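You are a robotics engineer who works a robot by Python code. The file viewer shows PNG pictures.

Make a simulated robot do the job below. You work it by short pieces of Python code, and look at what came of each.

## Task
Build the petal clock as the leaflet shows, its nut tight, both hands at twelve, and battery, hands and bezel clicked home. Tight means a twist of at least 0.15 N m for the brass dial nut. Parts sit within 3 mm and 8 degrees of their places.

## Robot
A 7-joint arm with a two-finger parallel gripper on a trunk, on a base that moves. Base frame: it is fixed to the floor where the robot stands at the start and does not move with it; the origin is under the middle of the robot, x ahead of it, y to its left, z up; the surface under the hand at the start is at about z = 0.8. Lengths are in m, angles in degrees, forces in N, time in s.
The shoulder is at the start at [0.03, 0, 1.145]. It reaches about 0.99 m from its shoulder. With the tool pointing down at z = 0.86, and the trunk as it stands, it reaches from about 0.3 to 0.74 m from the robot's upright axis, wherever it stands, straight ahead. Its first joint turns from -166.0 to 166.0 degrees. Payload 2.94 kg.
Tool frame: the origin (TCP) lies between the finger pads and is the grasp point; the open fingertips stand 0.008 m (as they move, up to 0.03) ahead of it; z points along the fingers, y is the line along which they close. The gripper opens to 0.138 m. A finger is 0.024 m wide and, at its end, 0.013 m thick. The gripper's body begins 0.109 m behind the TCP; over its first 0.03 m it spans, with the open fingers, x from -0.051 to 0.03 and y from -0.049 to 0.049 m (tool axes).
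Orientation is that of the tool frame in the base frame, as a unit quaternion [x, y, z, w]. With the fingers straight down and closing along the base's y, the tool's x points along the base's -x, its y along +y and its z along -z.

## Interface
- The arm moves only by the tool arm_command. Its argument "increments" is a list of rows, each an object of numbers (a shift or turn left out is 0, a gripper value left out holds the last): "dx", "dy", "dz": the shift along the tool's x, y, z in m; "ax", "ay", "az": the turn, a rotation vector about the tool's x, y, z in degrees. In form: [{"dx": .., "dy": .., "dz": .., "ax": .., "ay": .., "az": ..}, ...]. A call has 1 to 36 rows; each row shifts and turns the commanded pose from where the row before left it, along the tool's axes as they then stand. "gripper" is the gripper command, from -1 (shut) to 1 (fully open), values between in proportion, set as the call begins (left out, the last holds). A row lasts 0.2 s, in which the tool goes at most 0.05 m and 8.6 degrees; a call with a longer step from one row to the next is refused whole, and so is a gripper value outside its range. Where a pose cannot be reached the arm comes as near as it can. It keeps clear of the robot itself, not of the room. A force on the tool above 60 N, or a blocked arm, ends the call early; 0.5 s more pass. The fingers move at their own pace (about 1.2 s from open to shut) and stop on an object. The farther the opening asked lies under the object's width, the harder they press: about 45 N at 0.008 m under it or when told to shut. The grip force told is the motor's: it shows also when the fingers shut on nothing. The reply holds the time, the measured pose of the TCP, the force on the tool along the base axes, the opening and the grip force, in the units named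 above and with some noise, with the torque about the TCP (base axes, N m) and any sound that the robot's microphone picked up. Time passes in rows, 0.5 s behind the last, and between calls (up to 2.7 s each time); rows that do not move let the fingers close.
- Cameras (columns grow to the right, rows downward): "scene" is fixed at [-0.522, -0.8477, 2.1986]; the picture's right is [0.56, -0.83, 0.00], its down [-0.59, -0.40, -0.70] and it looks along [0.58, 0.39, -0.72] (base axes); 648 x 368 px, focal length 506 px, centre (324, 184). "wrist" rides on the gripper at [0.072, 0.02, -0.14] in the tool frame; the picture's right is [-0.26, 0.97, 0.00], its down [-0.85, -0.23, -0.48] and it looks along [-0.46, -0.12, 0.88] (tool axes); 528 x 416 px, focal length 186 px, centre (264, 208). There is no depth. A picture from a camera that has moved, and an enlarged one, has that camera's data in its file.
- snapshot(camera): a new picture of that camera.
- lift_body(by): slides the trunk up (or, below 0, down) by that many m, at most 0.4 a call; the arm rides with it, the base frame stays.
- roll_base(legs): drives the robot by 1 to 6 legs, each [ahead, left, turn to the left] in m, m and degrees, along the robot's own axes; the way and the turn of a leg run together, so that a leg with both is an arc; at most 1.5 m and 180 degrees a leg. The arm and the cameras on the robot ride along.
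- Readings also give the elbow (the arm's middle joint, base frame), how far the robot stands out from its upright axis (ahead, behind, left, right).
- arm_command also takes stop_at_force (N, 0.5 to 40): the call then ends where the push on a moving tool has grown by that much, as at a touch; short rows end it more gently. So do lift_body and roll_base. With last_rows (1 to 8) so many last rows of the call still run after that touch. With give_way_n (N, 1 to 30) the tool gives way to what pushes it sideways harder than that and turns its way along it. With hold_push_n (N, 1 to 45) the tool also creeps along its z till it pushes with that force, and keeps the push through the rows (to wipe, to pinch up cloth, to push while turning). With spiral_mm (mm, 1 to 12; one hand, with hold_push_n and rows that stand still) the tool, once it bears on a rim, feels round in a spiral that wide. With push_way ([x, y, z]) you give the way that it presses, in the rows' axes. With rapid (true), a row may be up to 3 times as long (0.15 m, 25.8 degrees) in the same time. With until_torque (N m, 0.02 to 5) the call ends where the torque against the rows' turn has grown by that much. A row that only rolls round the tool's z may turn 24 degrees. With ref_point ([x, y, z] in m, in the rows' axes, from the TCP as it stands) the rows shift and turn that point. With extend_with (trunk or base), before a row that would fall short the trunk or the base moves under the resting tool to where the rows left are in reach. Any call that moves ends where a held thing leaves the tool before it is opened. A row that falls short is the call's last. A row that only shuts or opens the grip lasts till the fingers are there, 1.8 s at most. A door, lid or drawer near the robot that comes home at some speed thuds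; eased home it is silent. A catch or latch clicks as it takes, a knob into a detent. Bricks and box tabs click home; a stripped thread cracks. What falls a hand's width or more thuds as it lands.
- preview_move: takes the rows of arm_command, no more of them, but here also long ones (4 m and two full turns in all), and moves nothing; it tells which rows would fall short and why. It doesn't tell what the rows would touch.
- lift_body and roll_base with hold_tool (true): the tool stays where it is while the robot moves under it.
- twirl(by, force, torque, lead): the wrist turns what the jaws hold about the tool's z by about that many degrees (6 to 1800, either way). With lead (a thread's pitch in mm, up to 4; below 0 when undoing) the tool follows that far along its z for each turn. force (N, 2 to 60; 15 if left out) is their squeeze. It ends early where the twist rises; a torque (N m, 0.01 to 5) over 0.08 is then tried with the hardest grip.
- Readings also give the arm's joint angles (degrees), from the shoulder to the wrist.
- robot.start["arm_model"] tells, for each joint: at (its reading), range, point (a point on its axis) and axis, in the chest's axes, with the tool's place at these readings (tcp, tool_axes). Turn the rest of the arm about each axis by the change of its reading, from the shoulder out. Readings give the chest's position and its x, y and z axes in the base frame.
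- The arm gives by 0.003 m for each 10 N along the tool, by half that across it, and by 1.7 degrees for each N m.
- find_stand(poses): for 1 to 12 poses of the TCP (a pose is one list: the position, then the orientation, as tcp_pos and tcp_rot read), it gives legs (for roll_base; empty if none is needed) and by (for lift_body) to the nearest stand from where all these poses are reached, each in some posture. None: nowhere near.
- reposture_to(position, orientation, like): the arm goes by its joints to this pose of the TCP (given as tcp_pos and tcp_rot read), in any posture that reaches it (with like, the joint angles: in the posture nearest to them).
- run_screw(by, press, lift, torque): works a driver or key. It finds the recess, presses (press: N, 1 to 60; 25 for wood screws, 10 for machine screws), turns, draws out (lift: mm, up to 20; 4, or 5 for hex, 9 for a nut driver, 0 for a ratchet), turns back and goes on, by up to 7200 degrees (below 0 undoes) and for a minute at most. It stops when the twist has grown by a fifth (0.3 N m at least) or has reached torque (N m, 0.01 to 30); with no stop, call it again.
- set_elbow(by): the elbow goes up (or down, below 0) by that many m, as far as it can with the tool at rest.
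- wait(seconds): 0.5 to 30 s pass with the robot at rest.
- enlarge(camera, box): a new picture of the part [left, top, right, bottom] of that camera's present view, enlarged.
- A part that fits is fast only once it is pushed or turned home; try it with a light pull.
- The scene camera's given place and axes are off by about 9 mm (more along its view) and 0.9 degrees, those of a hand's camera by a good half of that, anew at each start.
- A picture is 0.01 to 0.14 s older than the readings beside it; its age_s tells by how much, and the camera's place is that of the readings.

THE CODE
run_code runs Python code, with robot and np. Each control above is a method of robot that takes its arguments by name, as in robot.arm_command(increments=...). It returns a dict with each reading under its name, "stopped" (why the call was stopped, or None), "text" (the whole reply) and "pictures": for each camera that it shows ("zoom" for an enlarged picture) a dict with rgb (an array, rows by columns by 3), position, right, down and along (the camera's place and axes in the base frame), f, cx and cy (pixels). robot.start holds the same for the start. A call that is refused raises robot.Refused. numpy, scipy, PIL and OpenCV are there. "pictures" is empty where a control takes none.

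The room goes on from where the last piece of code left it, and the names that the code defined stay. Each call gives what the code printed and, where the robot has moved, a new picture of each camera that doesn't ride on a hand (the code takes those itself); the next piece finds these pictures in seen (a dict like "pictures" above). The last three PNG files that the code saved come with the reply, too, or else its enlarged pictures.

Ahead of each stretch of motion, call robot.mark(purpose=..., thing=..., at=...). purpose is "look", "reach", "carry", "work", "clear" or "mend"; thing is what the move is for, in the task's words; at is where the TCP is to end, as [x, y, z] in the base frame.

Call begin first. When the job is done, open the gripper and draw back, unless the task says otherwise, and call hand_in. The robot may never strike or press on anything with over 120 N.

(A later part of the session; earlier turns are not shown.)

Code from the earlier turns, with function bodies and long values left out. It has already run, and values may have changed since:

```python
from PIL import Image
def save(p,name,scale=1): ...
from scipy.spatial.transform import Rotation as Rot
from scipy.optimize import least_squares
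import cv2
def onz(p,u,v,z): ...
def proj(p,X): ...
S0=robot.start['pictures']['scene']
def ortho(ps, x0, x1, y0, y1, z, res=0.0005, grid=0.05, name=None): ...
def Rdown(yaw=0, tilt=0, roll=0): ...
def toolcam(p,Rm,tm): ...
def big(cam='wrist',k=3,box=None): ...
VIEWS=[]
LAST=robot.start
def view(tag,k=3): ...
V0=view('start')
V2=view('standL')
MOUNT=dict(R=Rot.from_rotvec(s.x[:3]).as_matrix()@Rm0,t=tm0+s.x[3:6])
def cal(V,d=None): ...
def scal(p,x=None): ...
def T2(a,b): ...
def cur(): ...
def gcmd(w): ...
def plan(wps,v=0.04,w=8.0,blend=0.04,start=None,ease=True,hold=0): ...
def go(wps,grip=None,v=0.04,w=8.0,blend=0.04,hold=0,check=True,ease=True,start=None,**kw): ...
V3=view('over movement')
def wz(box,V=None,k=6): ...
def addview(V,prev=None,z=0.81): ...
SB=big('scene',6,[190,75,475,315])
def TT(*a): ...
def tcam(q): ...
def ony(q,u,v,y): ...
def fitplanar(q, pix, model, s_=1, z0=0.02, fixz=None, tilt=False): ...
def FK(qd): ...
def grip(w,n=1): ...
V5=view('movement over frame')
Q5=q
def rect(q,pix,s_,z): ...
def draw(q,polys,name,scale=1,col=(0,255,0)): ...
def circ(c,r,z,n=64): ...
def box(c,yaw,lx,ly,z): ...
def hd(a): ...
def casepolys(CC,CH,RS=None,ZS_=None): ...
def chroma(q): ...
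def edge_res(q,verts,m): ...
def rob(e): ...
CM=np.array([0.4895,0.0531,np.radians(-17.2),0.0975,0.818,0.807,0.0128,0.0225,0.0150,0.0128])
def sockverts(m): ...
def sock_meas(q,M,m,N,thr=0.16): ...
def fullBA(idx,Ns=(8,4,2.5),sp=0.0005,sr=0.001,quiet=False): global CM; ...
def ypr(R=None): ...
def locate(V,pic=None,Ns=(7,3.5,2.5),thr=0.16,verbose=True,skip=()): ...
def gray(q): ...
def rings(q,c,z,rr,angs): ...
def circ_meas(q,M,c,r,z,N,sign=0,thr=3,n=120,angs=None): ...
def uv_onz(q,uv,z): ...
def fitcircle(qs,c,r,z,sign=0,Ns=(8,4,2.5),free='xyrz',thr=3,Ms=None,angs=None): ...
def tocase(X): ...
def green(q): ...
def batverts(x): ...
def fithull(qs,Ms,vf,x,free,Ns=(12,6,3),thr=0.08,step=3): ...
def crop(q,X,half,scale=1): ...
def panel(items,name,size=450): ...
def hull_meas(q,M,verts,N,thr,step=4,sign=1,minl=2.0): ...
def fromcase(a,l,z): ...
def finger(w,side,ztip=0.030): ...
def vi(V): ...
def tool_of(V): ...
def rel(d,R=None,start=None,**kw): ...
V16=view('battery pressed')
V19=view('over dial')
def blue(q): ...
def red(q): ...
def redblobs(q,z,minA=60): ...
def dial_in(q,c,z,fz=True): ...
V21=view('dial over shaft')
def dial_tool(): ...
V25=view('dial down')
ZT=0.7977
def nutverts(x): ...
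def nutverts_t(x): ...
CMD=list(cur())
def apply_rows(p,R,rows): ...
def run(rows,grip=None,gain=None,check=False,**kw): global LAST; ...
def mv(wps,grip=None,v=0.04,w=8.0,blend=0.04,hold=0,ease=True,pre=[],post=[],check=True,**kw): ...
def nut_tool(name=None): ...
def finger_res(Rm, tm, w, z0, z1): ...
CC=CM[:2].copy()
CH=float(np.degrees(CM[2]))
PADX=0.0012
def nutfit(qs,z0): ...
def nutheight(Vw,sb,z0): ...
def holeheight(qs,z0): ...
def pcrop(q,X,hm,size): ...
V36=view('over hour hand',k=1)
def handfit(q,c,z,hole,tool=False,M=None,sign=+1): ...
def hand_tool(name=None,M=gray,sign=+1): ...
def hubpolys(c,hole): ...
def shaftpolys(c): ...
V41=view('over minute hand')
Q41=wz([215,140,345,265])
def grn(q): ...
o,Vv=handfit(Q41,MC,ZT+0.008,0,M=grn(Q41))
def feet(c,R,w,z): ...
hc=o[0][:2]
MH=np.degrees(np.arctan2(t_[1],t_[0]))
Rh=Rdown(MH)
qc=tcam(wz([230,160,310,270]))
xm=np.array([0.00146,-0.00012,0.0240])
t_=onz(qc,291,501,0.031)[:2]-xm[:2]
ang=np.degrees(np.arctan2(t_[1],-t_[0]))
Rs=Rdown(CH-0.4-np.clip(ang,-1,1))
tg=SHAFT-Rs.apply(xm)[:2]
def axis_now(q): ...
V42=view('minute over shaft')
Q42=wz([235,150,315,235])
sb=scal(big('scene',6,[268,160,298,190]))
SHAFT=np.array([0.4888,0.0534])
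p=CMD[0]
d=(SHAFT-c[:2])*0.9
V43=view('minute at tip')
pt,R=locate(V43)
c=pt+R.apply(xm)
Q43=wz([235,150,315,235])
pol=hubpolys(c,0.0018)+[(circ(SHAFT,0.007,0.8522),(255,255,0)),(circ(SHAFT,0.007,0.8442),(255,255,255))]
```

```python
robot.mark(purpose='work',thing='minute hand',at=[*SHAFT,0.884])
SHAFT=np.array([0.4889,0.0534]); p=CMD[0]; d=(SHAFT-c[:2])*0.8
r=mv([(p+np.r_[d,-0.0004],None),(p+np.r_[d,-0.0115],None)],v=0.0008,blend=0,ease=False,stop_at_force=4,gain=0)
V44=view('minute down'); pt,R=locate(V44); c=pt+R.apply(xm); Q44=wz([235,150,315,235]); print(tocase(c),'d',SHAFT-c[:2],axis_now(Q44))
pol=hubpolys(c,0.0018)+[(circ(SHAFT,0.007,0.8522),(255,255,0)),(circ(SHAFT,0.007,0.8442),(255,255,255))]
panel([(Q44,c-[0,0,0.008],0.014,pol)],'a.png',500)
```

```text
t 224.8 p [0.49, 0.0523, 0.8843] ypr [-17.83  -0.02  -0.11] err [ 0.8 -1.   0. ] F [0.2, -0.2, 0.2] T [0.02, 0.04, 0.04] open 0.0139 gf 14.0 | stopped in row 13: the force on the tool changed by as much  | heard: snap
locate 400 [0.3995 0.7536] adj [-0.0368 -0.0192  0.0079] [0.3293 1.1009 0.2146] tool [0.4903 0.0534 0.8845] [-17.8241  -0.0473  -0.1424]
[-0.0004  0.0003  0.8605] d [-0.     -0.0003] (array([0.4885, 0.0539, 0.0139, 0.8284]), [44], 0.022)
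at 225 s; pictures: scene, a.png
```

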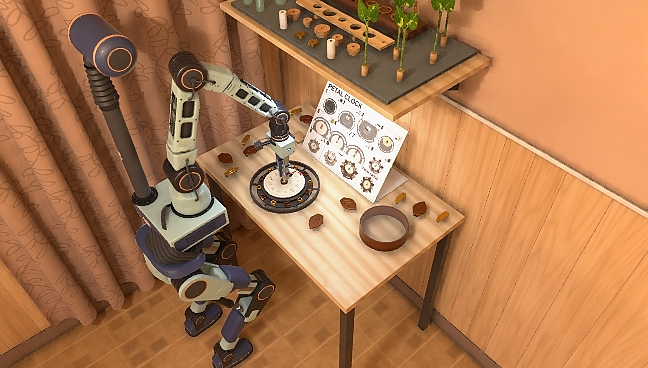

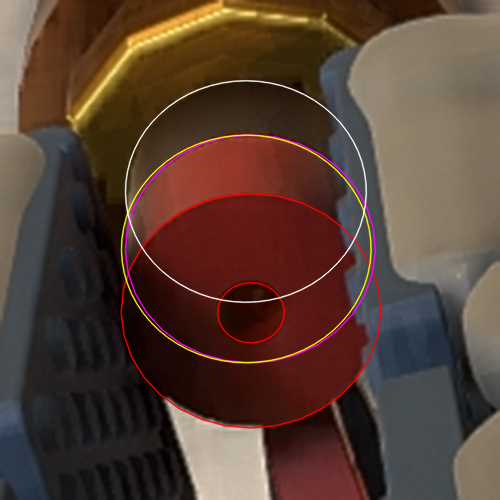

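```python
r=run([dict(dz=-0.0007)]*2+[dict(dz=0.0)]*3,gain=0)
V45=view('minute pull'); pt,R=locate(V45); c=pt+R.apply(xm); print(tocase(c))
Q45=wz([235,150,315,235]); print('picture change',np.abs(Q45['rgb'][100:300,100:300].astype(int)-Q44['rgb'][100:300,100:300]).mean())
SB2=scal(big('scene',6,[190,75,475,315]))
_=ortho([cal(V0),cal(V2)],0.3,0.95,-0.6,0.45,0.8157,res=0.0007,name='a.png')
panel([(scal(SB),np.array([0.47,0.345,0.81]),0.05,[]),(scal(SB),np.array([0.575,0.29,0.81]),0.05,[]),(scal(SB),np.array([0.44,0.27,0.81]),0.05,[])],'b.png',480)
```

```text
t 225.8 p [0.4882, 0.0543, 0.8855] ypr [-17.83  -0.02  -0.11] err [-1.   1.  -0.2] F [0.4, -0.5, -1.5] T [-0.03, -0.03, 0.0] open 0.0139 gf 13.7 |  | mean force: [0.09, -0.29, -1.75]
locate 397 [0.4073 0.7437] adj [-0.0456 -0.0328 -0.0315] [ 2.082  -0.9072 -0.0865] tool [0.4903 0.0534 0.8854] [-17.8635  -0.063   -0.1466]
[-0.0004  0.0002  0.8614]
picture change 1.4992083333333333
at 226 s; pictures: scene, a.png, b.png
```

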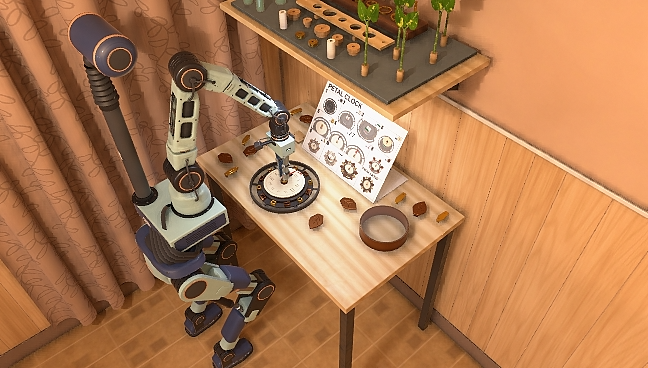

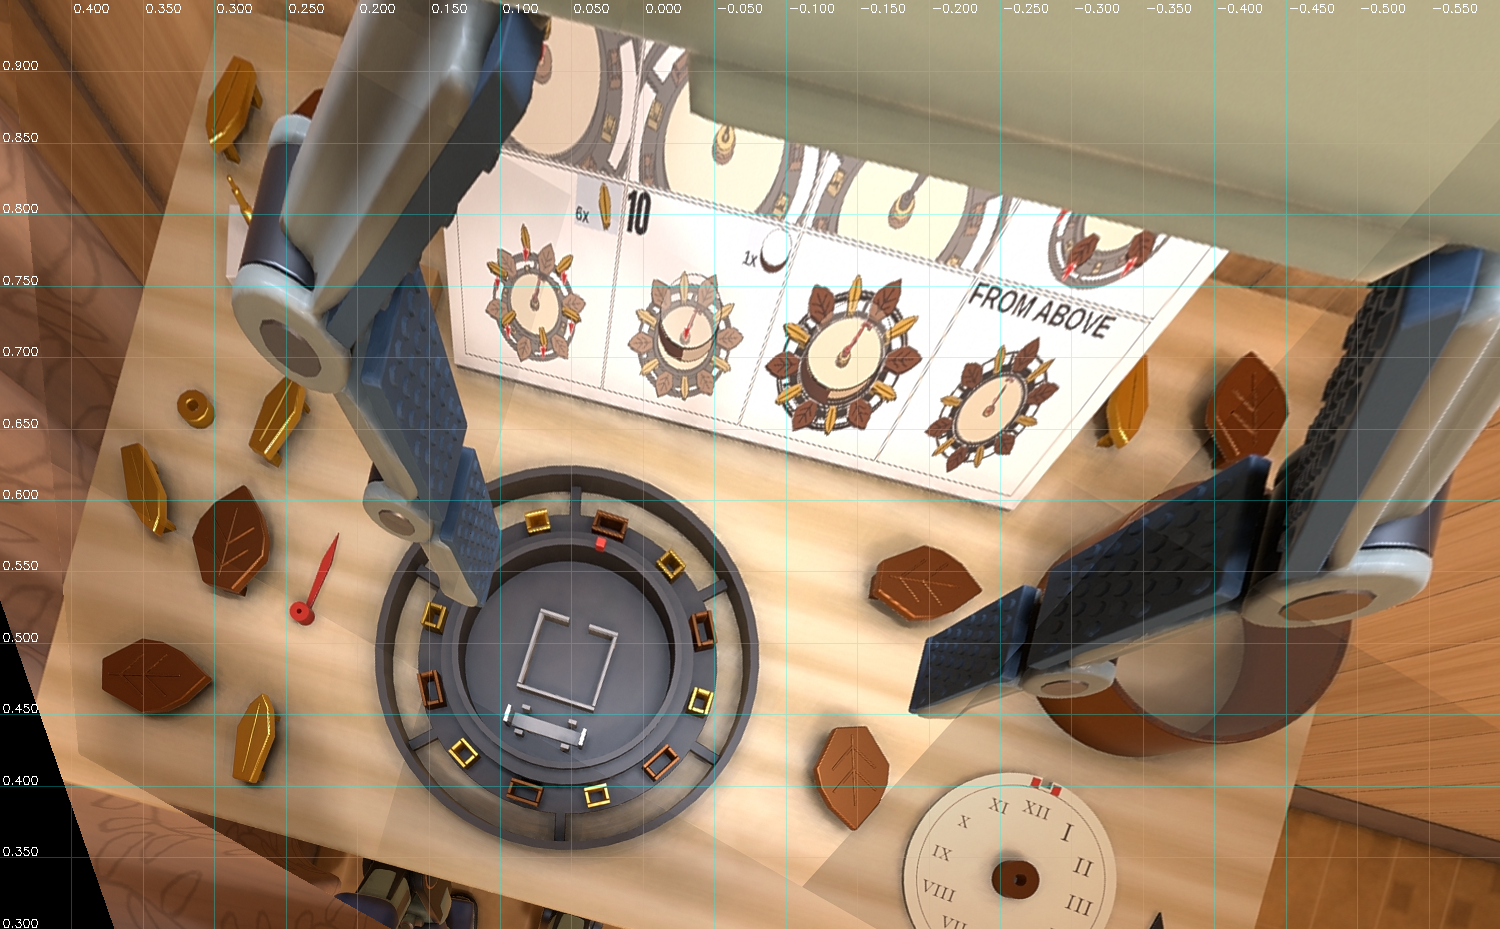

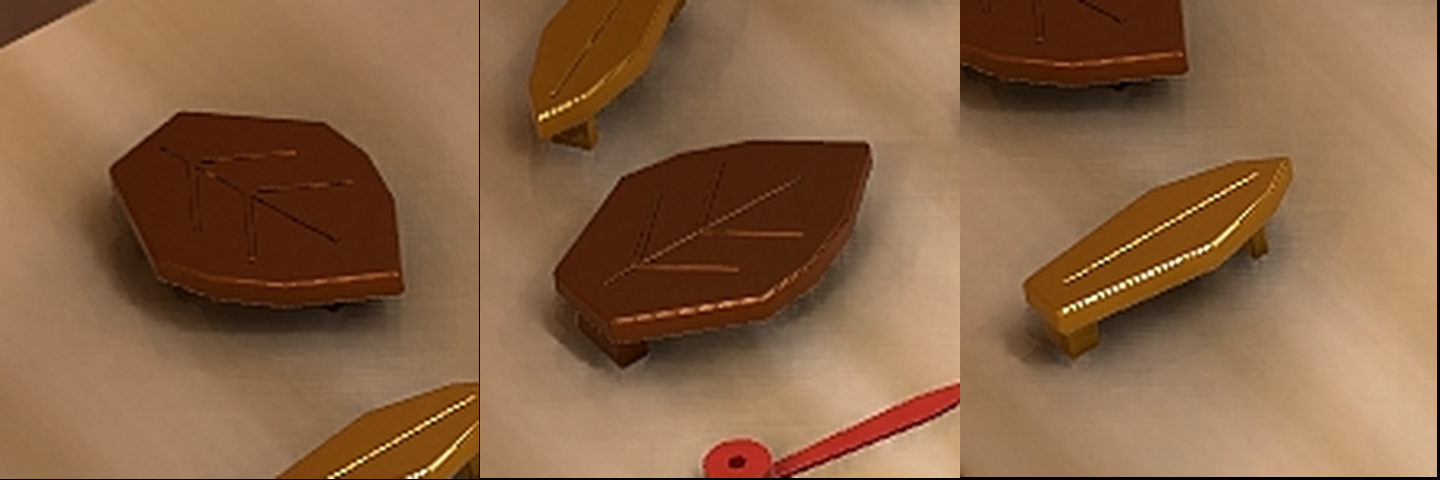

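```python
def strip(qs,c,hx,hy,z,res,name,grid=0.01):
    Image.fromarray(np.hstack([ortho(q,c[0]-hx,c[0]+hx,c[1]-hy,c[1]+hy,z,res=res,grid=grid) for q in qs])).save(name)
strip([cal(V41),scal(SB),cal(V2)],(0.575,0.29),0.05,0.036,0.8157,0.00015,'a.png')
strip([cal(V3),cal(V41),scal(SB),cal(V2)],(0.66,0.255),0.045,0.026,0.8157,0.00015,'b.png')
```

```text
at 226 s; pictures: a.png, b.png
```

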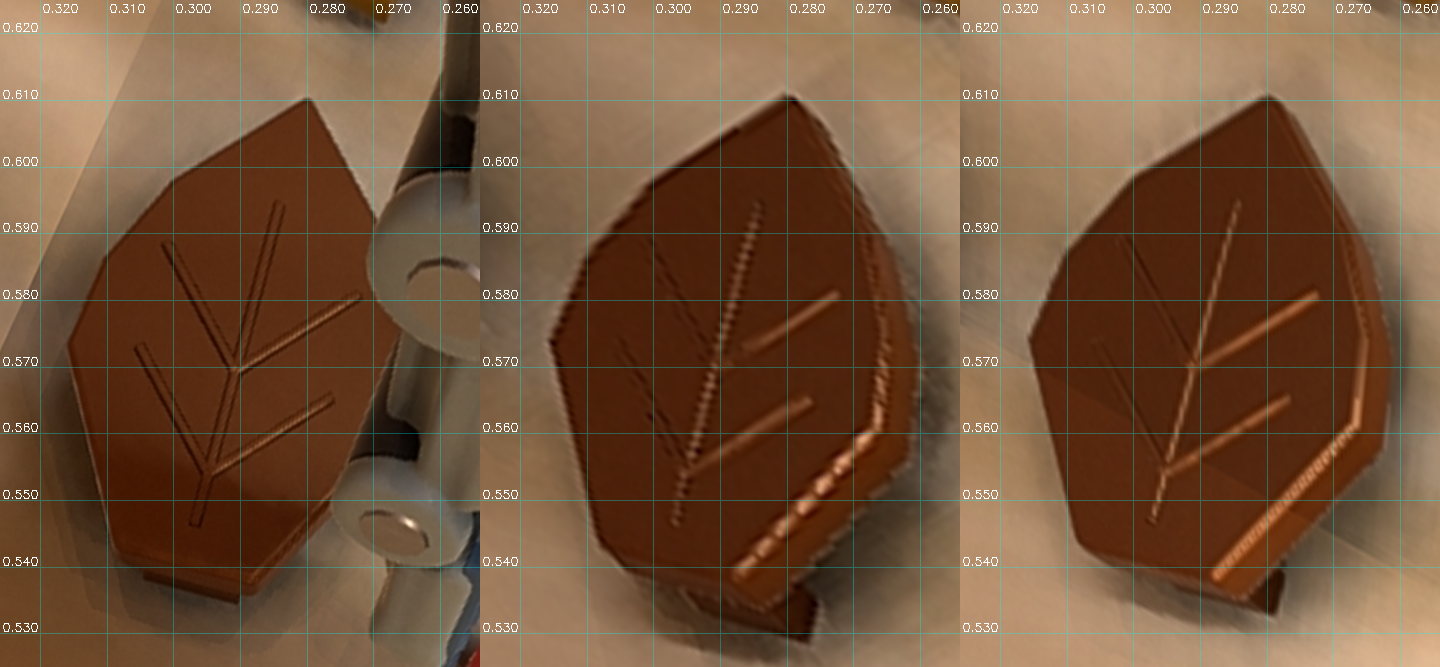

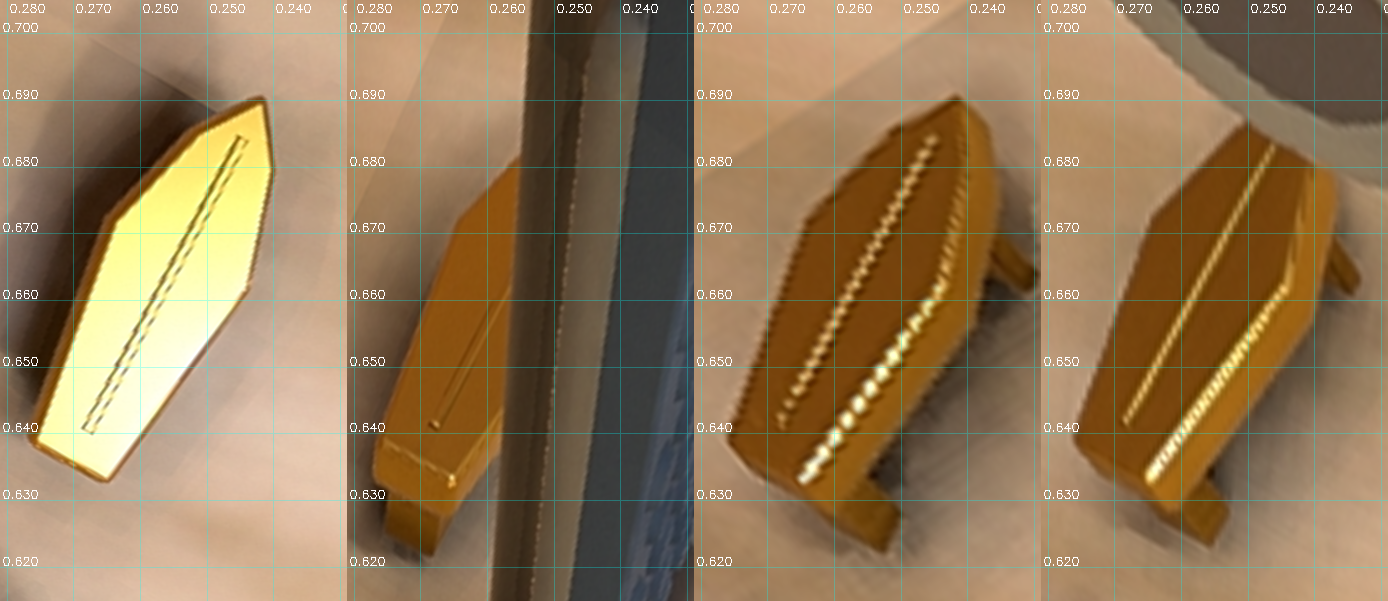

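```python
SH={'L':np.array([11.0,27.3,25.6,41.2,23.7,54.8,16.9,72.4, 0.5,6.5,7.5, 6.0])/1000,
    'G':np.array([6.7,35.2,12.3,44.0,9.7,52.6,7.0,62.2, 0.5,7.0,4.2, 6.0])/1000}
def local_parts(s):
    pl=[(0,s[0]),(s[1],s[2]),(s[3],s[4]),(s[5],s[6]),(s[7],0),(s[5],-s[6]),(s[3],-s[4]),(s[1],-s[2]),(0,-s[0])]
    plate=np.array([(a,b,z) for z in (0,-s[11]) for a,b in pl])
    peg=np.array([(a,b,z) for z in (-s[11],-0.018) for a,b in ((s[8],s[10]),(s[9],s[10]),(s[9],-s[10]),(s[8],-s[10]))])
    return np.vstack([plate,peg])
def partverts(x,s):
    R=Rot.from_euler('z',x[3])
    if len(x)>4: R=R*Rot.from_rotvec([x[4],x[5],0])
    return R.apply(local_parts(s))+x[:3]
def part_meas(q,M,Vv,N,thr):
    a=hull_meas(q,M,Vv[:18],N,thr,step=4); b=hull_meas(q,M,Vv[18:],N,thr,step=2); b[:,:2]+=18
    uv=proj(q,Vv).astype(np.float32); h1=cv2.convexHull(uv[:18]); h2=cv2.convexHull(uv[18:])
    a=a[[cv2.pointPolygonTest(h2,(float(u),float(v)),True)<-2.5 for u,v in a[:,2:]]] if len(a) else a
    b=b[[cv2.pointPolygonTest(h1,(float(u),float(v)),True)<-2.5 for u,v in b[:,2:]]] if len(b) else b
    return np.vstack([a,b])
def chroma2(q):
    a=cv2.GaussianBlur(np.asarray(q['rgb']).astype(np.float32),(0,0),0.7); return (a[...,0]-a[...,2])/(a[...,0]+a[...,2]+12)
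def fitpart(qs,x,k,free=(0,1,3),Ns=(12,6,3),thr=0.15,Ms=None,shape=()):
    x=np.array(x,float); s=SH[k].copy(); fr=list(free); sf=list(shape); Ms=Ms or [chroma2(q) for q in qs]
    for N in Ns:
        ms=[part_meas(q,M,partverts(x,s),N,thr) for q,M in zip(qs,Ms)]; y0=np.r_[x[fr],s[sf]]
        def f(y,raw=False):
            w=x.copy(); w[fr]=y[:len(fr)]; t=s.copy(); t[sf]=y[len(fr):]; Vv=partverts(w,t); e=np.concatenate([edge_res(q,Vv,m) for q,m in zip(qs,ms) if len(m)])
            return e if raw else np.r_[rob(e/(N/4)),(y-y0)[:len(fr)]/np.where(np.array(fr)>2,0.3,0.01),(y-y0)[len(fr):]/0.001]
        y=least_squares(f,y0,x_scale=0.001).x; e=f(y,True); x[fr]=y[:len(fr)]; s[sf]=y[len(fr):]
    return x,s,[len(m) for m in ms],round(float(np.median(np.abs(e))),2)
def partpolys(x,k,col=(0,255,0)):
    Vv=partverts(x,SH[k]); return [(Vv[:9],col),(Vv[22:26],(0,255,255))]
ZP=ZT+0.018
PARTS={'L1':(0.477,0.378,-91),'L2':(0.541,0.298,-14.9),'L3':(0.855,0.24,-70),'L4':(0.442,-0.147,180),'L5':(0.544,-0.162,-93),'L6':(0.628,-0.42,-5),
 'G1':(0.404,0.277,-10),'G2':(0.6358,0.2708,-28),'G3':(0.638,0.358,-160),'G4':(0.908,0.278,160),'G5':(0.70,-0.345,170),'G6':(0.70,-0.51,167)}
PARTS={k:np.array([v[0],v[1],ZP,np.radians(v[2])]) for k,v in PARTS.items()}
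qS=scal(SB); MS=chroma2(qS); q2=cal(V2); M2=chroma2(q2); q41=cal(V41); M41=chroma2(q41); q3=cal(V3); M3_=chroma2(q3); q0=cal(V0); M0=chroma2(q0)
o=fitpart([qS,q2,q41,q3],PARTS['L2'],'L',free=(0,1,2,3),Ms=[MS,M2,M41,M3_],Ns=(5,3,2,2),shape=range(12)); print(o[0],o[1]*1000,o[2:]); SH['L']=o[1]
o=fitpart([qS,q2,q41,q3],PARTS['G2'],'G',free=(0,1,2,3),Ms=[MS,M2,M41,M3_],Ns=(5,3,2,2),shape=(0,1,2,5,6,7,8,9,10,11)); print(o[0],o[1]*1000,o[2:]); SH['G']=o[1]; SH['G'][3]=(o[1][1]+o[1][5])/2; SH['G'][4]=(o[1][2]+o[1][6])/2
q3b=cal(V3); b_=onz(q3b,864,673,ZP); t_=onz(q3b,781,753,ZP); PARTS['L3']=np.r_[b_,np.arctan2(*(t_-b_)[[1,0]])]
for k in PARTS:
    qq,MM=([qS,q3],[MS,M3_]) if k in('L3','G4') else ([qS,q0],[MS,M0])
    o=fitpart(qq,PARTS[k],k[0],Ms=MM,Ns=(20,12,6,3)); PARTS[k]=o[0]; print(k,o[0][:2],round(np.degrees(o[0][3]),1),o[2:])
ims=[]
for ks in (list(PARTS)[:6],list(PARTS)[6:]):
    panel([(qS,PARTS[k][:3]+np.r_[0.033*hd(np.degrees(PARTS[k][3])),-0.005],0.045,partpolys(PARTS[k],k[0])) for k in ks],'a.png',250); ims.append(np.array(Image.open('a.png')))
Image.fromarray(np.vstack(ims)).save('a.png')
```

```text
[ 0.541   0.2985  0.8158 -0.2742] [10.3705 27.3406 25.407  41.0849 23.4255 54.6817 16.5859 71.8431  2.5753  6.1501  8.0096  5.3536] ([63, 75, 101, 100], 0.31)
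[ 0.6354  0.2712  0.8154 -0.498 ] [ 6.163  34.709  11.5591 44.      9.7    54.2352  6.3325 63.0199  4.2111  9.3303  4.4776  5.0486] ([49, 49, 43, 24], 0.21)
L1 [0.4782 0.3782] -91.2 ([53, 62], 0.24)
L2 [0.541  0.2978] -14.9 ([63, 52], 0.26)
L3 [0.8538 0.2477] -72.8 ([41, 77], 0.18)
L4 [ 0.4408 -0.1465] 182.7 ([68, 52], 0.22)
L5 [ 0.5472 -0.167 ] -98.2 ([61, 41], 0.19)
L6 [ 0.6325 -0.428 ] 1.0 ([75, 39], 0.36)
G1 [0.4038 0.2813] -14.0 ([55, 52], 0.43)
G2 [0.6351 0.2707] -28.1 ([53, 0], 0.19)
G3 [0.6385 0.3592] -164.3 ([36, 33], 0.27)
G4 [0.9092 0.2795] 159.2 ([42, 45], 0.64)
G5 [ 0.702  -0.3467] 173.5 ([37, 19], 0.27)
G6 [ 0.7044 -0.5174] 167.4 ([41, 18], 0.3)
at 226 s; pictures: a.png
```

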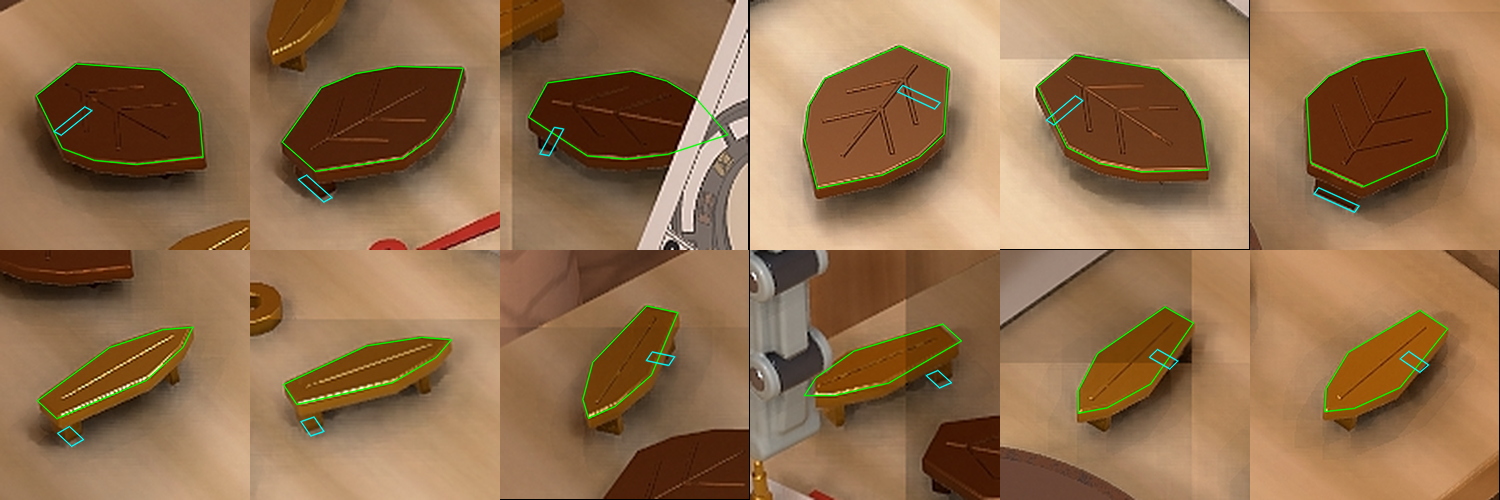

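```python
def pl(k,s=0.005,z=-0.012): return PARTS[k][:3]+np.r_[s*hd(np.degrees(PARTS[k][3])),z]
q19=cal(V19); q36=cal(V36); q16=cal(V16); q21=cal(V21)
items=[(Q41,pl('L2'),0.018,partpolys(PARTS['L2'],'L')),(qS,pl('L2'),0.018,partpolys(PARTS['L2'],'L')),(Q41,pl('G2'),0.018,partpolys(PARTS['G2'],'G')),(qS,pl('G2'),0.018,partpolys(PARTS['G2'],'G'))]
panel(items,'a.png',380)
q5=cal(Q5,V5['adj']); q25=cal(V25)
def sockc(h): return np.r_[CC+CM[3]*hd(CH-30*h),CM[4]]
ims=[]
for q,h in ((q25,6),(q25,5),(q25,7),(q5,8)):
    a=CH-30*h; c=sockc(h); g=np.arange(-0.015,0.015,0.00008); X=c+g[::-1,None,None]*np.r_[hd(a),0]+g[None,::-1,None]*np.r_[hd(a+90),0]
    uv=proj(q,X).astype(np.float32)-0.5; im=cv2.remap(np.asarray(q['rgb']),uv[...,0],uv[...,1],cv2.INTER_CUBIC)
    for t in range(-15,16,1):
        k=int(round((0.015-t*0.001)/0.00008)); L_=14 if t%5==0 else 6; cv2.line(im,(k,0),(k,L_),(0,255,255),1); cv2.line(im,(0,k),(L_,k),(0,255,255),1)
    ims.append(im)
Image.fromarray(np.hstack(ims)).save('b.png')
```

```text
at 226 s; pictures: a.png, b.png
```

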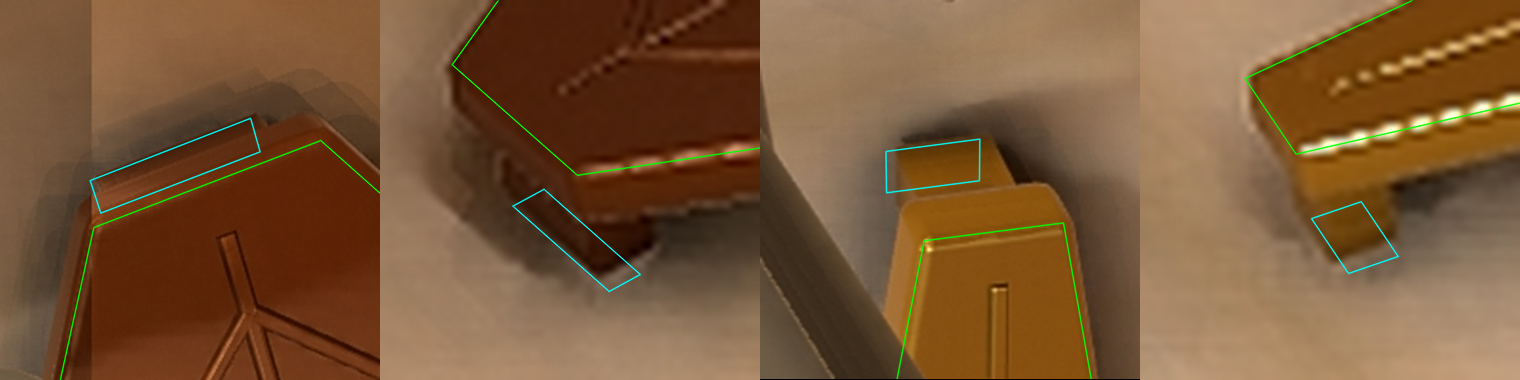

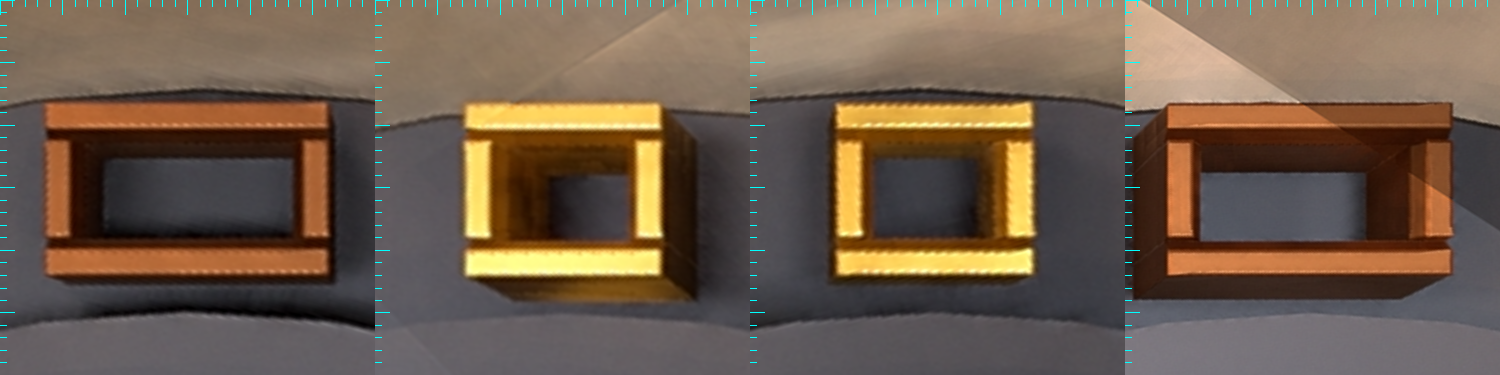

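```python
def loc(k,X): 
    a=np.degrees(PARTS[k][3]); d=X[:2]-PARTS[k][:2]; return np.round(np.array([d@hd(a),d@hd(a+90)])*1000,1)
for k,q,x0,pts in (('L2',Q41,0,[(98,183),(260,115)]),('L2',qS,380,[(600,279),(660,244),(517,200)]),('G2',Q41,760,[(897,141),(990,131)]),('G2',qS,1140,[(1336,264),(1396,240)])):
    c_,s_=pcrop(q,pl(k),0.018,380)
    for z in (ZT,ZT+0.001): print(k,z,[loc(k,onz(c_,(u-x0)/s_,v/s_,z)) for u,v in pts], 'plate',fitpart([q],PARTS[k],k[0],Ns=(4,3))[0][:2]-PARTS[k][:2] if z==ZT else '')
```

```text
L2 0.7977 [array([ 3.1, -7.4]), array([2.6, 8.9])] plate [0.0001 0.0011]
L2 0.7987 [array([ 2.7, -7.5]), array([2.2, 8.8])] plate 
L2 0.7977 [array([ 2.9, -6. ]), array([10. , -5.7]), array([3.4, 8.5])] plate [0.0001 0.0002]
L2 0.7987 [array([ 2.4, -7. ]), array([ 9.5, -6.7]), array([2.8, 7.5])] plate 
G2 0.7977 [array([ 3.1, -3.4]), array([3.4, 5.4])] plate [0.0001 0.0006]
G2 0.7987 [array([ 2.3, -3.7]), array([2.6, 5.1])] plate 
G2 0.7977 [array([ 3.7, -2.7]), array([10.1, -2.2])] plate [0. 0.]
G2 0.7987 [array([ 3.3, -3.7]), array([ 9.7, -3.3])] plate
at 226 s; pictures: none, as the robot has not moved
```

```python
SH['L'][[8,9,10,11]]=[0.0027,0.0093,0.0075,0.0057]; SH['G'][[8,9,10,11]]=[0.0029,0.0095,0.004,0.0057]
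_lp=local_parts
def local_parts(s):
    v=_lp(s); v[22:,2]=-0.017; return v
GS={'L':0.030,'G':0.034}; GW={'L':0.051,'G':0.0235}; TIP={'L':0.0313,'G':0.032}
def dense(P,n=12): P=np.array(P)[:,:2]; return np.vstack([np.linspace(a,b,n) for a,b in zip(P,np.roll(P,-1,0))])
def grasp_pose(x,k,flip=False):
    a=np.degrees(x[3]); R=Rdown(a+(180 if flip else 0)); c=x[:2]+GS[k]*hd(a)-R.apply([PADX,0,0])[:2]; return c,R
def clearance(name,w):
    x=PARTS[name]; c,R=grasp_pose(x,name[0]); F=np.vstack([dense(f[0]) for f in feet(c+R.apply([PADX,0,0])[:2],R,w,0)])
    d={o:np.linalg.norm(F[:,None]-dense(partverts(PARTS[o],SH[o[0]])[:9])[None],axis=2).min() for o in PARTS if o!=name}
    d['case']=np.linalg.norm(F-CC,axis=1).min()-0.134; d['bezel']=np.linalg.norm(F-[0.52,-0.372],axis=1).min()-0.084
    o=min(d,key=d.get); return o,round(d[o]*1000,1)
for k in PARTS: print(k,clearance(k,GW[k[0]]+0.012),end='; ')
def hover(name,via=[],z=0.868,extra=0.012,flip=False,**kw):
    k=name[0]; c,R=grasp_pose(PARTS[name],k,flip)
    robot.mark(purpose='reach',thing='brown leaf' if k=='L' else 'gold petal',at=[*c,0.84])
    r=mv(via+[([*c,0.905],R),([*c,z],R)],grip=GW[k]+extra,blend=0.03,**kw)
    V=view('over '+name,k=1); q=wz([195,120,355,275],k=5)
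    o=fitpart([q],PARTS[name],k,Ns=(14,7,3)); print(name,'seen',o[0][:2],np.degrees(o[0][3]),'shift',(o[0][:2]-PARTS[name][:2])*1000,o[2:]); return o[0],q
robot.mark(purpose='clear',thing='minute hand',at=[*SHAFT,0.91])
r=run([dict(dz=0.0013),dict(dz=0.0)],gain=0)
p=CMD[0]; r=mv([([p[0],p[1],0.905],None)],grip=0.03,v=0.015,pre=[dict(dz=0.0)])
x,q=hover('L2',via=[([0.51,0.13,0.912],None)])
c,R=grasp_pose(x,'L'); draw(q,partpolys(x,'L')+feet(c+R.apply([PADX,0,0])[:2],R,0.063,ZP),'a.png')
sb=scal(big('scene',6,[262,160,308,200])); save(sb,'b.png',2.5)
```

```text
L1 ('L2', np.float64(35.1)); L2 ('G3', np.float64(6.7)); L3 ('G4', np.float64(30.6)); L4 ('case', np.float64(36.5)); L5 ('L4', np.float64(63.1)); L6 ('G6', np.float64(26.8)); G1 ('L1', np.float64(19.7)); G2 ('L2', np.float64(49.8)); G3 ('L2', np.float64(15.9)); G4 ('L3', np.float64(12.3)); G5 ('L6', np.float64(29.1)); G6 ('L6', np.float64(25.1)); t 226.3 p [0.4886, 0.0531, 0.885] ypr [-17.83  -0.02  -0.11] err [-0.6 -0.2  0.6] F [0.1, -0.4, -0.3] T [-0.01, 0.03, 0.0] open 0.0139 gf 13.6 |  | 
t 227.9 p [0.4897, 0.054, 0.9052] ypr [-17.95  -0.13  -0.1 ] err [0.5 0.7 0.2] F [0.8, -0.6, -0.1] T [-0.01, -0.04, 0.01] open 0.0297 gf 0.1 |  | 
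t 230.1 p [0.5697, 0.2902, 0.8703] ypr [-15.17   0.23  -0.03] err [-1.4  0.4  2.3] F [-0.4, -0.6, 0.3] T [0.02, 0.0, -0.05] open 0.0631 gf 0.2 |  | 
L2 seen [0.5412 0.2984] -14.691863742804646 shift [0.2271 0.5267] ([175], 0.46)
at 230 s; pictures: scene, a.png, b.png
```

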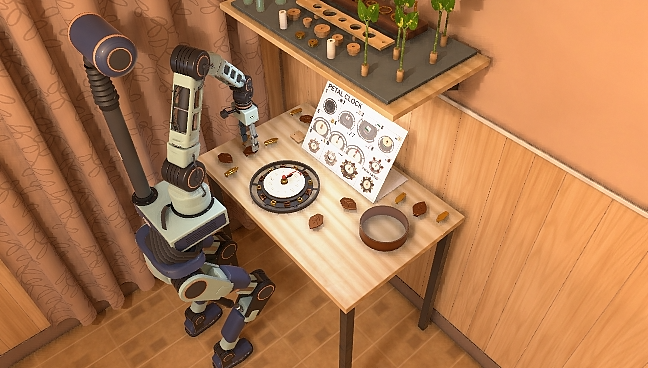

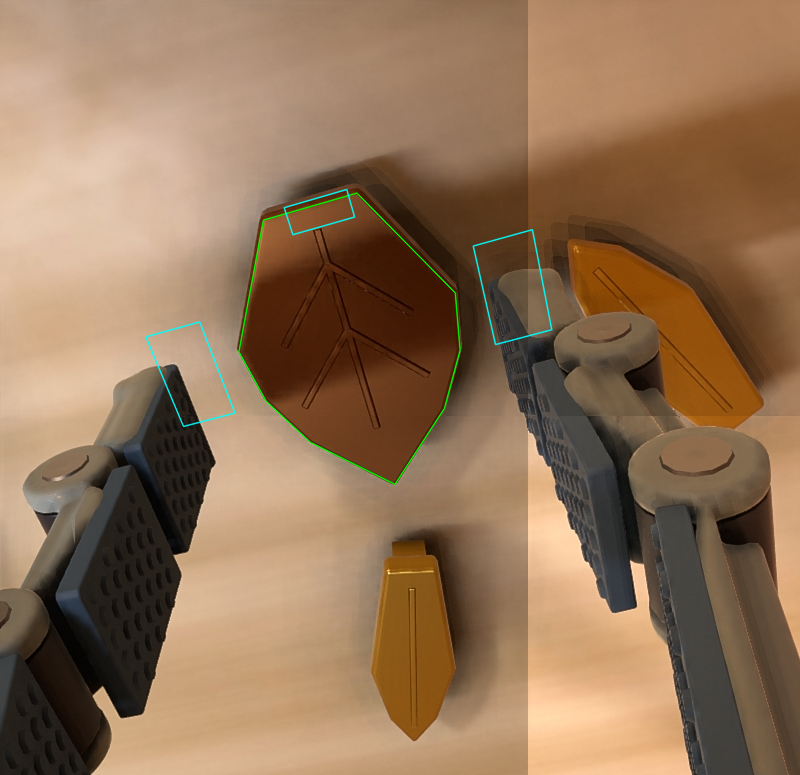

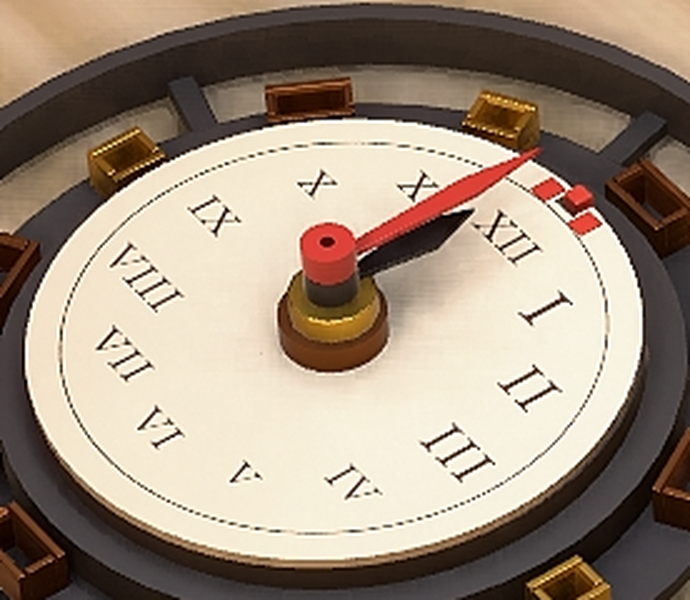

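```python
t_=onz(sb,541/2.5,149/2.5,0.8533)[:2]-SHAFT; print('minute hand vs case',np.degrees(np.arctan2(t_[1],t_[0]))-CH)
FL_=np.diag([-1.,1,-1])
def lcam(q): return toolcam(q,FL_@MOUNT['R'],FL_@MOUNT['t'])
def inhand(k,x0=None,free=(0,1,2,3),Ns=(10,5,3),name=None):
    V=view('ih',k=1); q=lcam(wz([205,130,345,290],k=5)); VIEWS.pop()
    x0=np.array([-GS[k]-PADX,0,-(TIP[k]-0.008),0,0,0]) if x0 is None else np.r_[x0,0,0][:6]
    o=fitpart([q],x0,k,free=free,Ns=Ns); x=o[0]
    print('in hand mm',np.round(x[:3]*1000,2),'deg',np.round(np.degrees(x[3:]),2),o[2:])
    if name: draw(q,partpolys(x,k),name,0.8)
    return x,q
def pick(name,x,depth=0.008,squeeze=0.0032):
    k=name[0]; xx=x.copy(); xx[:2]=(x[:2]+PARTS[name][:2])/2 if np.linalg.norm(x[:2]-PARTS[name][:2])<0.002 else x[:2]
    c,R=grasp_pose(xx,k); z=ZP-depth+TIP[k]
    r=mv([([*c,z+0.012],R),([*c,z],R)],v=0.012,blend=0.004,hold=1)
    xi,q=inhand(k); dz=(xi[2]+TIP[k])-depth
    print('plate top above tips',round((xi[2]+TIP[k])*1000,1))
    if abs(dz)>0.0012: run([dict(dz=float(-dz))],gain=0)
    r=run([dict(dz=0.0)],grip=GW[k]-squeeze)
    return inhand(k,xi)
xi,qa=pick('L2',x)
robot.mark(purpose='carry',thing='brown leaf',at=[*(CC+0.122*hd(CH+60)),0.849])
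p=CMD[0]; r=mv([([p[0],p[1],0.872],None)],v=0.012)
xi,qb=inhand('L',xi,name='a.png')
```

```text
minute hand vs case 0.417480436738785
t 231.5 p [0.5706, 0.2902, 0.8406] ypr [-14.59   0.11  -0.01] err [-0.7  0.   1.6] F [0.1, 0.4, 0.0] T [0.0, 0.0, -0.03] open 0.0631 gf 0.0 |  | 
in hand mm [-32.46  -0.58 -23.38] deg [0.49 0.   0.  ] ([216], 0.67)
plate top above tips 7.9
t 232.0 p [0.5705, 0.2902, 0.8407] ypr [-14.82   0.03   0.23] err [-0.6  0.   1.2] F [0.6, -0.3, 0.4] T [0.02, -0.02, 0.0] open 0.052 gf 16.1 |  | mean force: [0.11, -0.28, -0.11]
in hand mm [-32.6   -0.17 -23.08] deg [0.22 0.   0.  ] ([213], 0.47)
t 233.3 p [0.5713, 0.2908, 0.8716] ypr [-14.82   0.04   0.34] err [ 0.2  0.6 -0.4] F [0.4, -0.6, -0.3] T [0.01, -0.02, 0.0] open 0.052 gf 15.4 |  | 
in hand mm [-32.26  -0.4  -23.5 ] deg [0.44 0.   0.  ] ([178], 0.34)
at 233 s; pictures: scene, a.png
```

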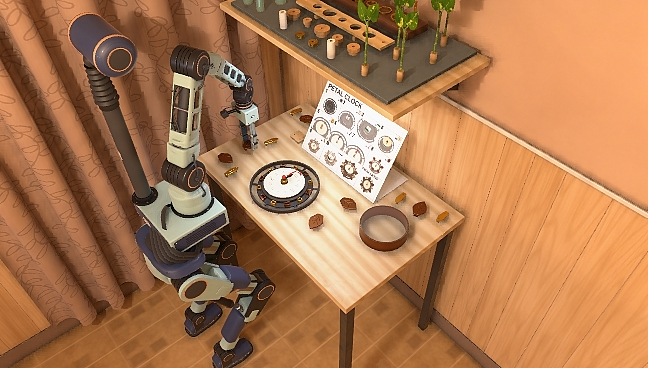

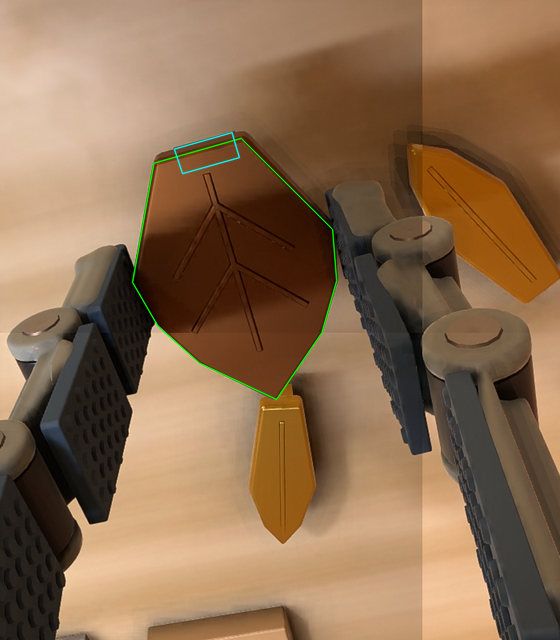

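```python
SH['L'][:8]*=1.011; SH['L'][8:10]+=0.0002; SH['G'][:8]*=1.012; SH['G'][8:10]+=0.0002
xi,qb=inhand('L',xi)
RPEG=0.0979; SPEG=0.0062
def slot_pose(h,ztop):
    a=CH-30*h; return np.r_[CC+(RPEG-SPEG)*hd(a),ztop,np.radians(a)]
def tool_for(xp,xi):
    a=np.degrees(xp[3]-xi[3]); return xp[:3]-Rot.from_euler('z',a,degrees=True).apply(xi[:3]),Rdown(a)
def part_world(pt,R,xi):
    Rl=R*Rot.from_quat([0,1,0,0]).inv(); Rp=Rl*Rot.from_euler('z',xi[3])*Rot.from_rotvec([xi[4],xi[5],0]); base=pt+Rl.apply(xi[:3]); f=Rp.apply([1,0,0])
    return base,np.degrees(np.arctan2(f[1],f[0])),base+Rp.apply([SPEG,0,-0.017]),Rp
PLACED={}
def skipset(h): return tuple(set(PLACED)|{h})
def slot_check(h,k,xi,name=None,refit=True):
    V=view('slot%d'%h); pt,R=locate(V,skip=skipset(h))
    if refit: xi,q=inhand(k,xi,Ns=(5,3))
    base,a,peg,Rp=part_world(pt,R,xi); A=CH-30*h; d=sockc(h)[:2]-peg[:2]; da=(A-a+180)%360-180
    print('peg: to go radial %.2f lateral %.2f mm, turn %.2f deg, peg bottom above socket %.1f mm'%(d@hd(A)*1000,d@hd(A+90)*1000,da,(peg[2]-CM[4])*1000))
    if name:
        qw=wz([205,110,345,260],V,k=5); Vv=Rp.apply(local_parts(SH[k]))+base; sb=scal(big('scene',6,[*(proj(S0c,sockc(h))-17),*(proj(S0c,sockc(h))+17)]))
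        pol=[Vv[:9],(Vv[22:],(0,255,255)),(box(sockc(h),A,0.0077,0.0167 if k=='L' else 0.0097,CM[4]),(255,0,255))]
        panel([(qw,base+np.r_[0.02*hd(A),-0.004],0.05,pol),(sb,sockc(h)+np.r_[0.015*hd(A),0.008],0.045,pol)],name,520)
    return xi,d,da,peg,pt,R
S0c=scal(S0)
def carry(h,k,xi,via=[],zc=0.878,v=0.018,name='a.png',w=7):
    tp,R=tool_for(slot_pose(h,CM[4]+0.021),xi); robot.mark(purpose='carry',thing='brown leaf' if k=='L' else 'gold petal',at=[tp[0],tp[1],tp[2]-0.014])
    r=mv(via+[([tp[0],tp[1],zc],R),(tp,R)],v=v,w=w,blend=0.02,hold=1)
    if r['stopped']: raise RuntimeError(r['stopped'])
    return slot_check(h,k,xi,name)
st=carry(10,'L',xi)
```

```text
in hand mm [-31.73  -0.65 -25.35] deg [0.45 0.   0.  ] ([198], 0.45)
t 236.1 p [0.5811, 0.136, 0.8623] ypr [41.58 -0.04  0.11] err [ 0.9 -0.6 -1.9] F [0.6, -0.3, -0.3] T [0.0, 0.04, -0.01] open 0.052 gf 15.4 |  | 
locate 293 [0.308  1.0266] adj [-0.0672  0.0671  0.0317] [0.4443 0.4525 1.5277] tool [0.5815 0.1365 0.8638] [41.6132  0.0541  0.1014]
in hand mm [-32.25  -0.14 -24.74] deg [0.03 0.   0.  ] ([163], 0.37)
peg: to go radial -0.26 lateral 0.37 mm, turn 0.62 deg, peg bottom above socket 4.3 mm
at 236 s; pictures: scene, a.png
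```

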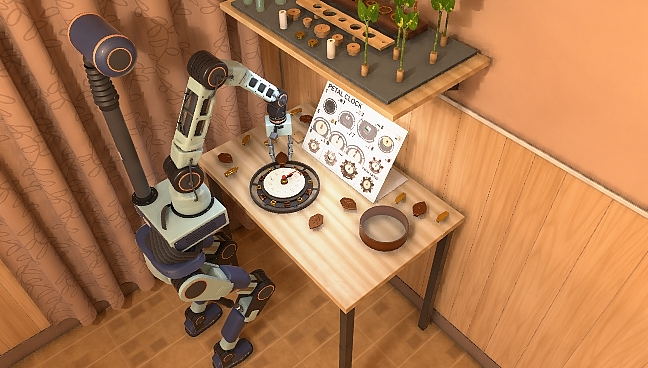

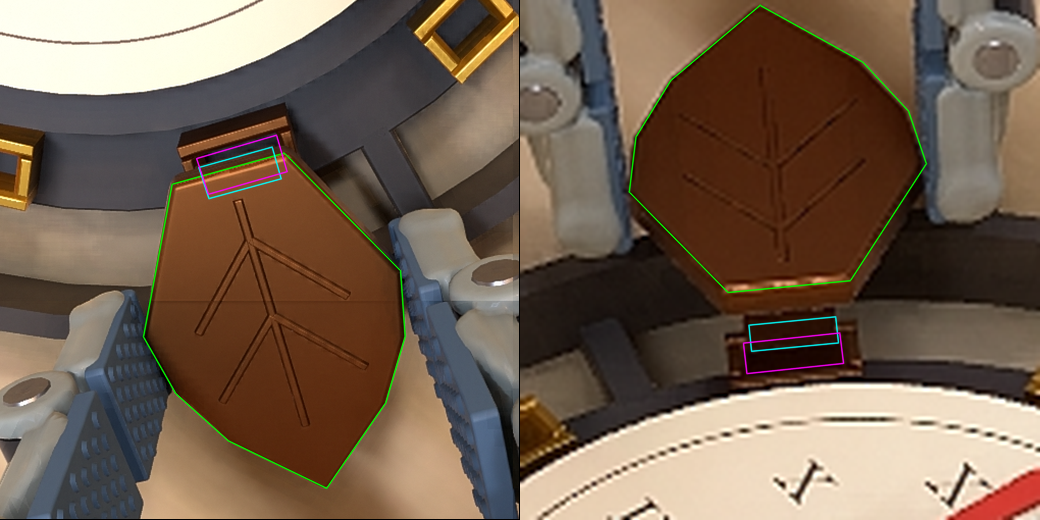

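```python
def insert(h,k,st,name='a.png',force=3):
    xi,d,da,peg,pt,R=st; p,Rc_=CMD; Rn_=Rot.from_euler('z',da*0.9,degrees=True)*Rc_
    # turning about the tool's axis swings the peg: take that out
    arm=peg[:2]-pt[:2]; sw=np.radians(da*0.9)*np.array([-arm[1],arm[0]]); dd=d*0.9-sw; gap=peg[2]-CM[4]
    r=mv([(p+np.r_[dd,-max(0.001,gap-0.002)],Rn_),(p+np.r_[dd,-(gap+0.015)],Rn_)],v=0.002,w=1,blend=0,ease=False,stop_at_force=force,gain=0)
    return slot_check(h,k,xi,name)
st=insert(10,'L',st)
```

```text
t 238.4 p [0.5808, 0.1365, 0.8503] ypr [42.2  -0.04  0.11] err [ 0.9 -0.2  0. ] F [0.2, 1.3, -0.2] T [-0.02, -0.01, 0.0] open 0.052 gf 15.7 | stopped in row 9: the force on the tool changed by as much a | 
locate 287 [0.2764 0.9652] adj [-0.0798  0.0241 -0.0804] [ 0.7914  0.6091 -0.1344] tool [0.5816 0.1371 0.8502] [42.118   0.0302  0.0639]
in hand mm [-31.69  -0.62 -25.45] deg [0.4 0.  0. ] ([195], 0.35)
peg: to go radial -1.32 lateral 0.60 mm, turn -0.26 deg, peg bottom above socket -10.1 mm
at 238 s; pictures: scene, a.png
```

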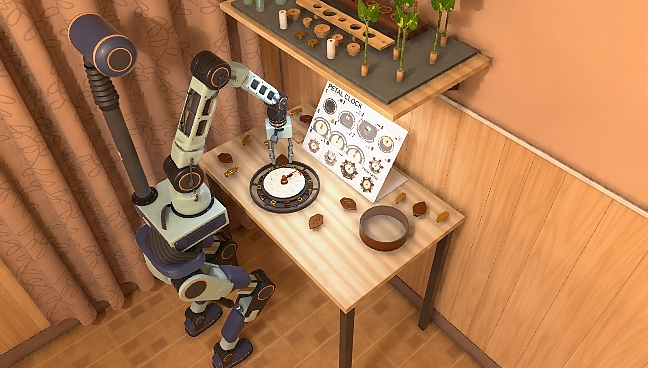

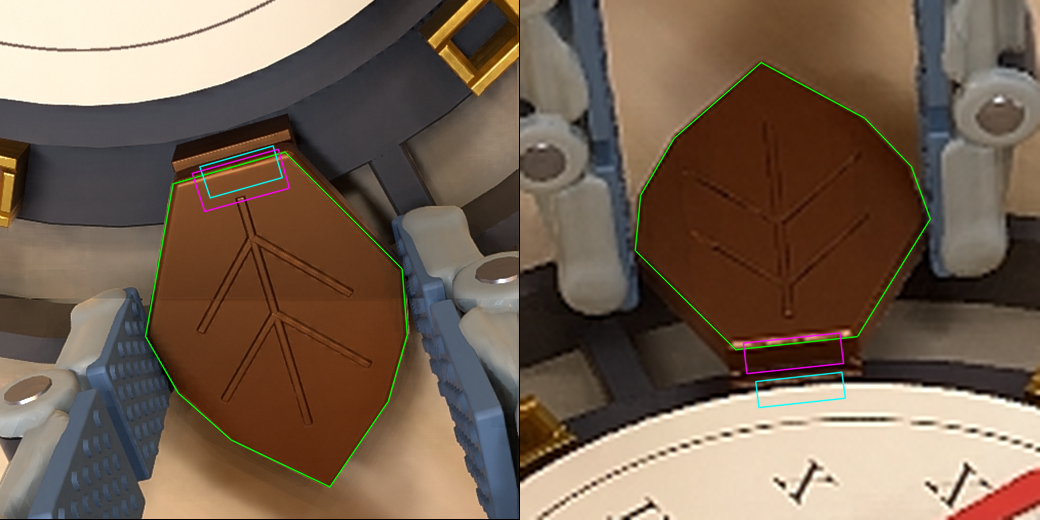

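```python
def release_to(h,name,via=[],zup=0.885,extra=0.012,**kw):
    PLACED[h]=True; p=CMD[0]; robot.mark(purpose='clear',thing='brown leaf' if h%2==0 else 'gold petal',at=[p[0],p[1],zup])
    r=mv([([p[0],p[1],p[2]+0.018],None)],grip=GW['L' if h%2==0 else 'G']+0.010,v=0.012,pre=[dict(dz=0.0)],ease=False,gain=0)
    p=CMD[0]
    return hover(name,via=[([p[0],p[1],zup],None)]+via,extra=extra,**kw)
def placed_check(hs,name='b.png',size=300):
    sb=scal(big('scene',6,[232,140,340,225])); M=chroma2(sb); items=[]
    for h in hs:
        k='L' if h%2==0 else 'G'; x0=slot_pose(h,0.8238); o=fitpart([sb],x0,k,Ms=[M],Ns=(6,3,2)); A=CH-30*h; d=o[0][:2]-x0[:2]
        print('slot',h,'radial %.1f lateral %.1f mm, turn %.1f deg'%(d@hd(A)*1000,d@hd(A+90)*1000,np.degrees(o[0][3]-x0[3])),o[2:])
        items.append((sb,x0[:3]+np.r_[0.03*hd(A),0],0.048,[partverts(x0,SH[k])[:9]]))
    if name: panel(items,name,size)
    return sb
del PARTS['L2']
x,q=release_to(10,'L3',via=[([0.70,0.235,0.905],Rdown(-10))]); print(LAST['elbow'])
c,R=grasp_pose(x,'L'); draw(q,partpolys(x,'L')+feet(c+R.apply([PADX,0,0])[:2],R,0.063,ZP),'a.png',0.7)
sb=placed_check([10],size=450)
```

```text
t 239.7 p [0.5828, 0.1371, 0.8685] ypr [42.45  0.    0.  ] err [2.9 0.4 0.2] F [-0.3, 0.8, 0.0] T [-0.03, -0.01, -0.02] open 0.0607 gf 0.0 |  | 
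t 243.7 p [0.8633, 0.217, 0.8664] ypr [-72.5   0.    0. ] err [ 0.3 -0.9 -1.6] F [-0.9, -0.6, 1.2] T [-0.02, -0.02, 0.0] open 0.063 gf 0.1 |  | 
L3 seen [0.8535 0.2489] -72.9206849240286 shift [-0.3295  1.2113] ([140], 0.41)
[0.519, 0.2262, 1.1893]
slot 10 radial 0.9 lateral 0.2 mm, turn -0.5 deg ([44], 0.26)
at 244 s; pictures: scene, a.png, b.png
```

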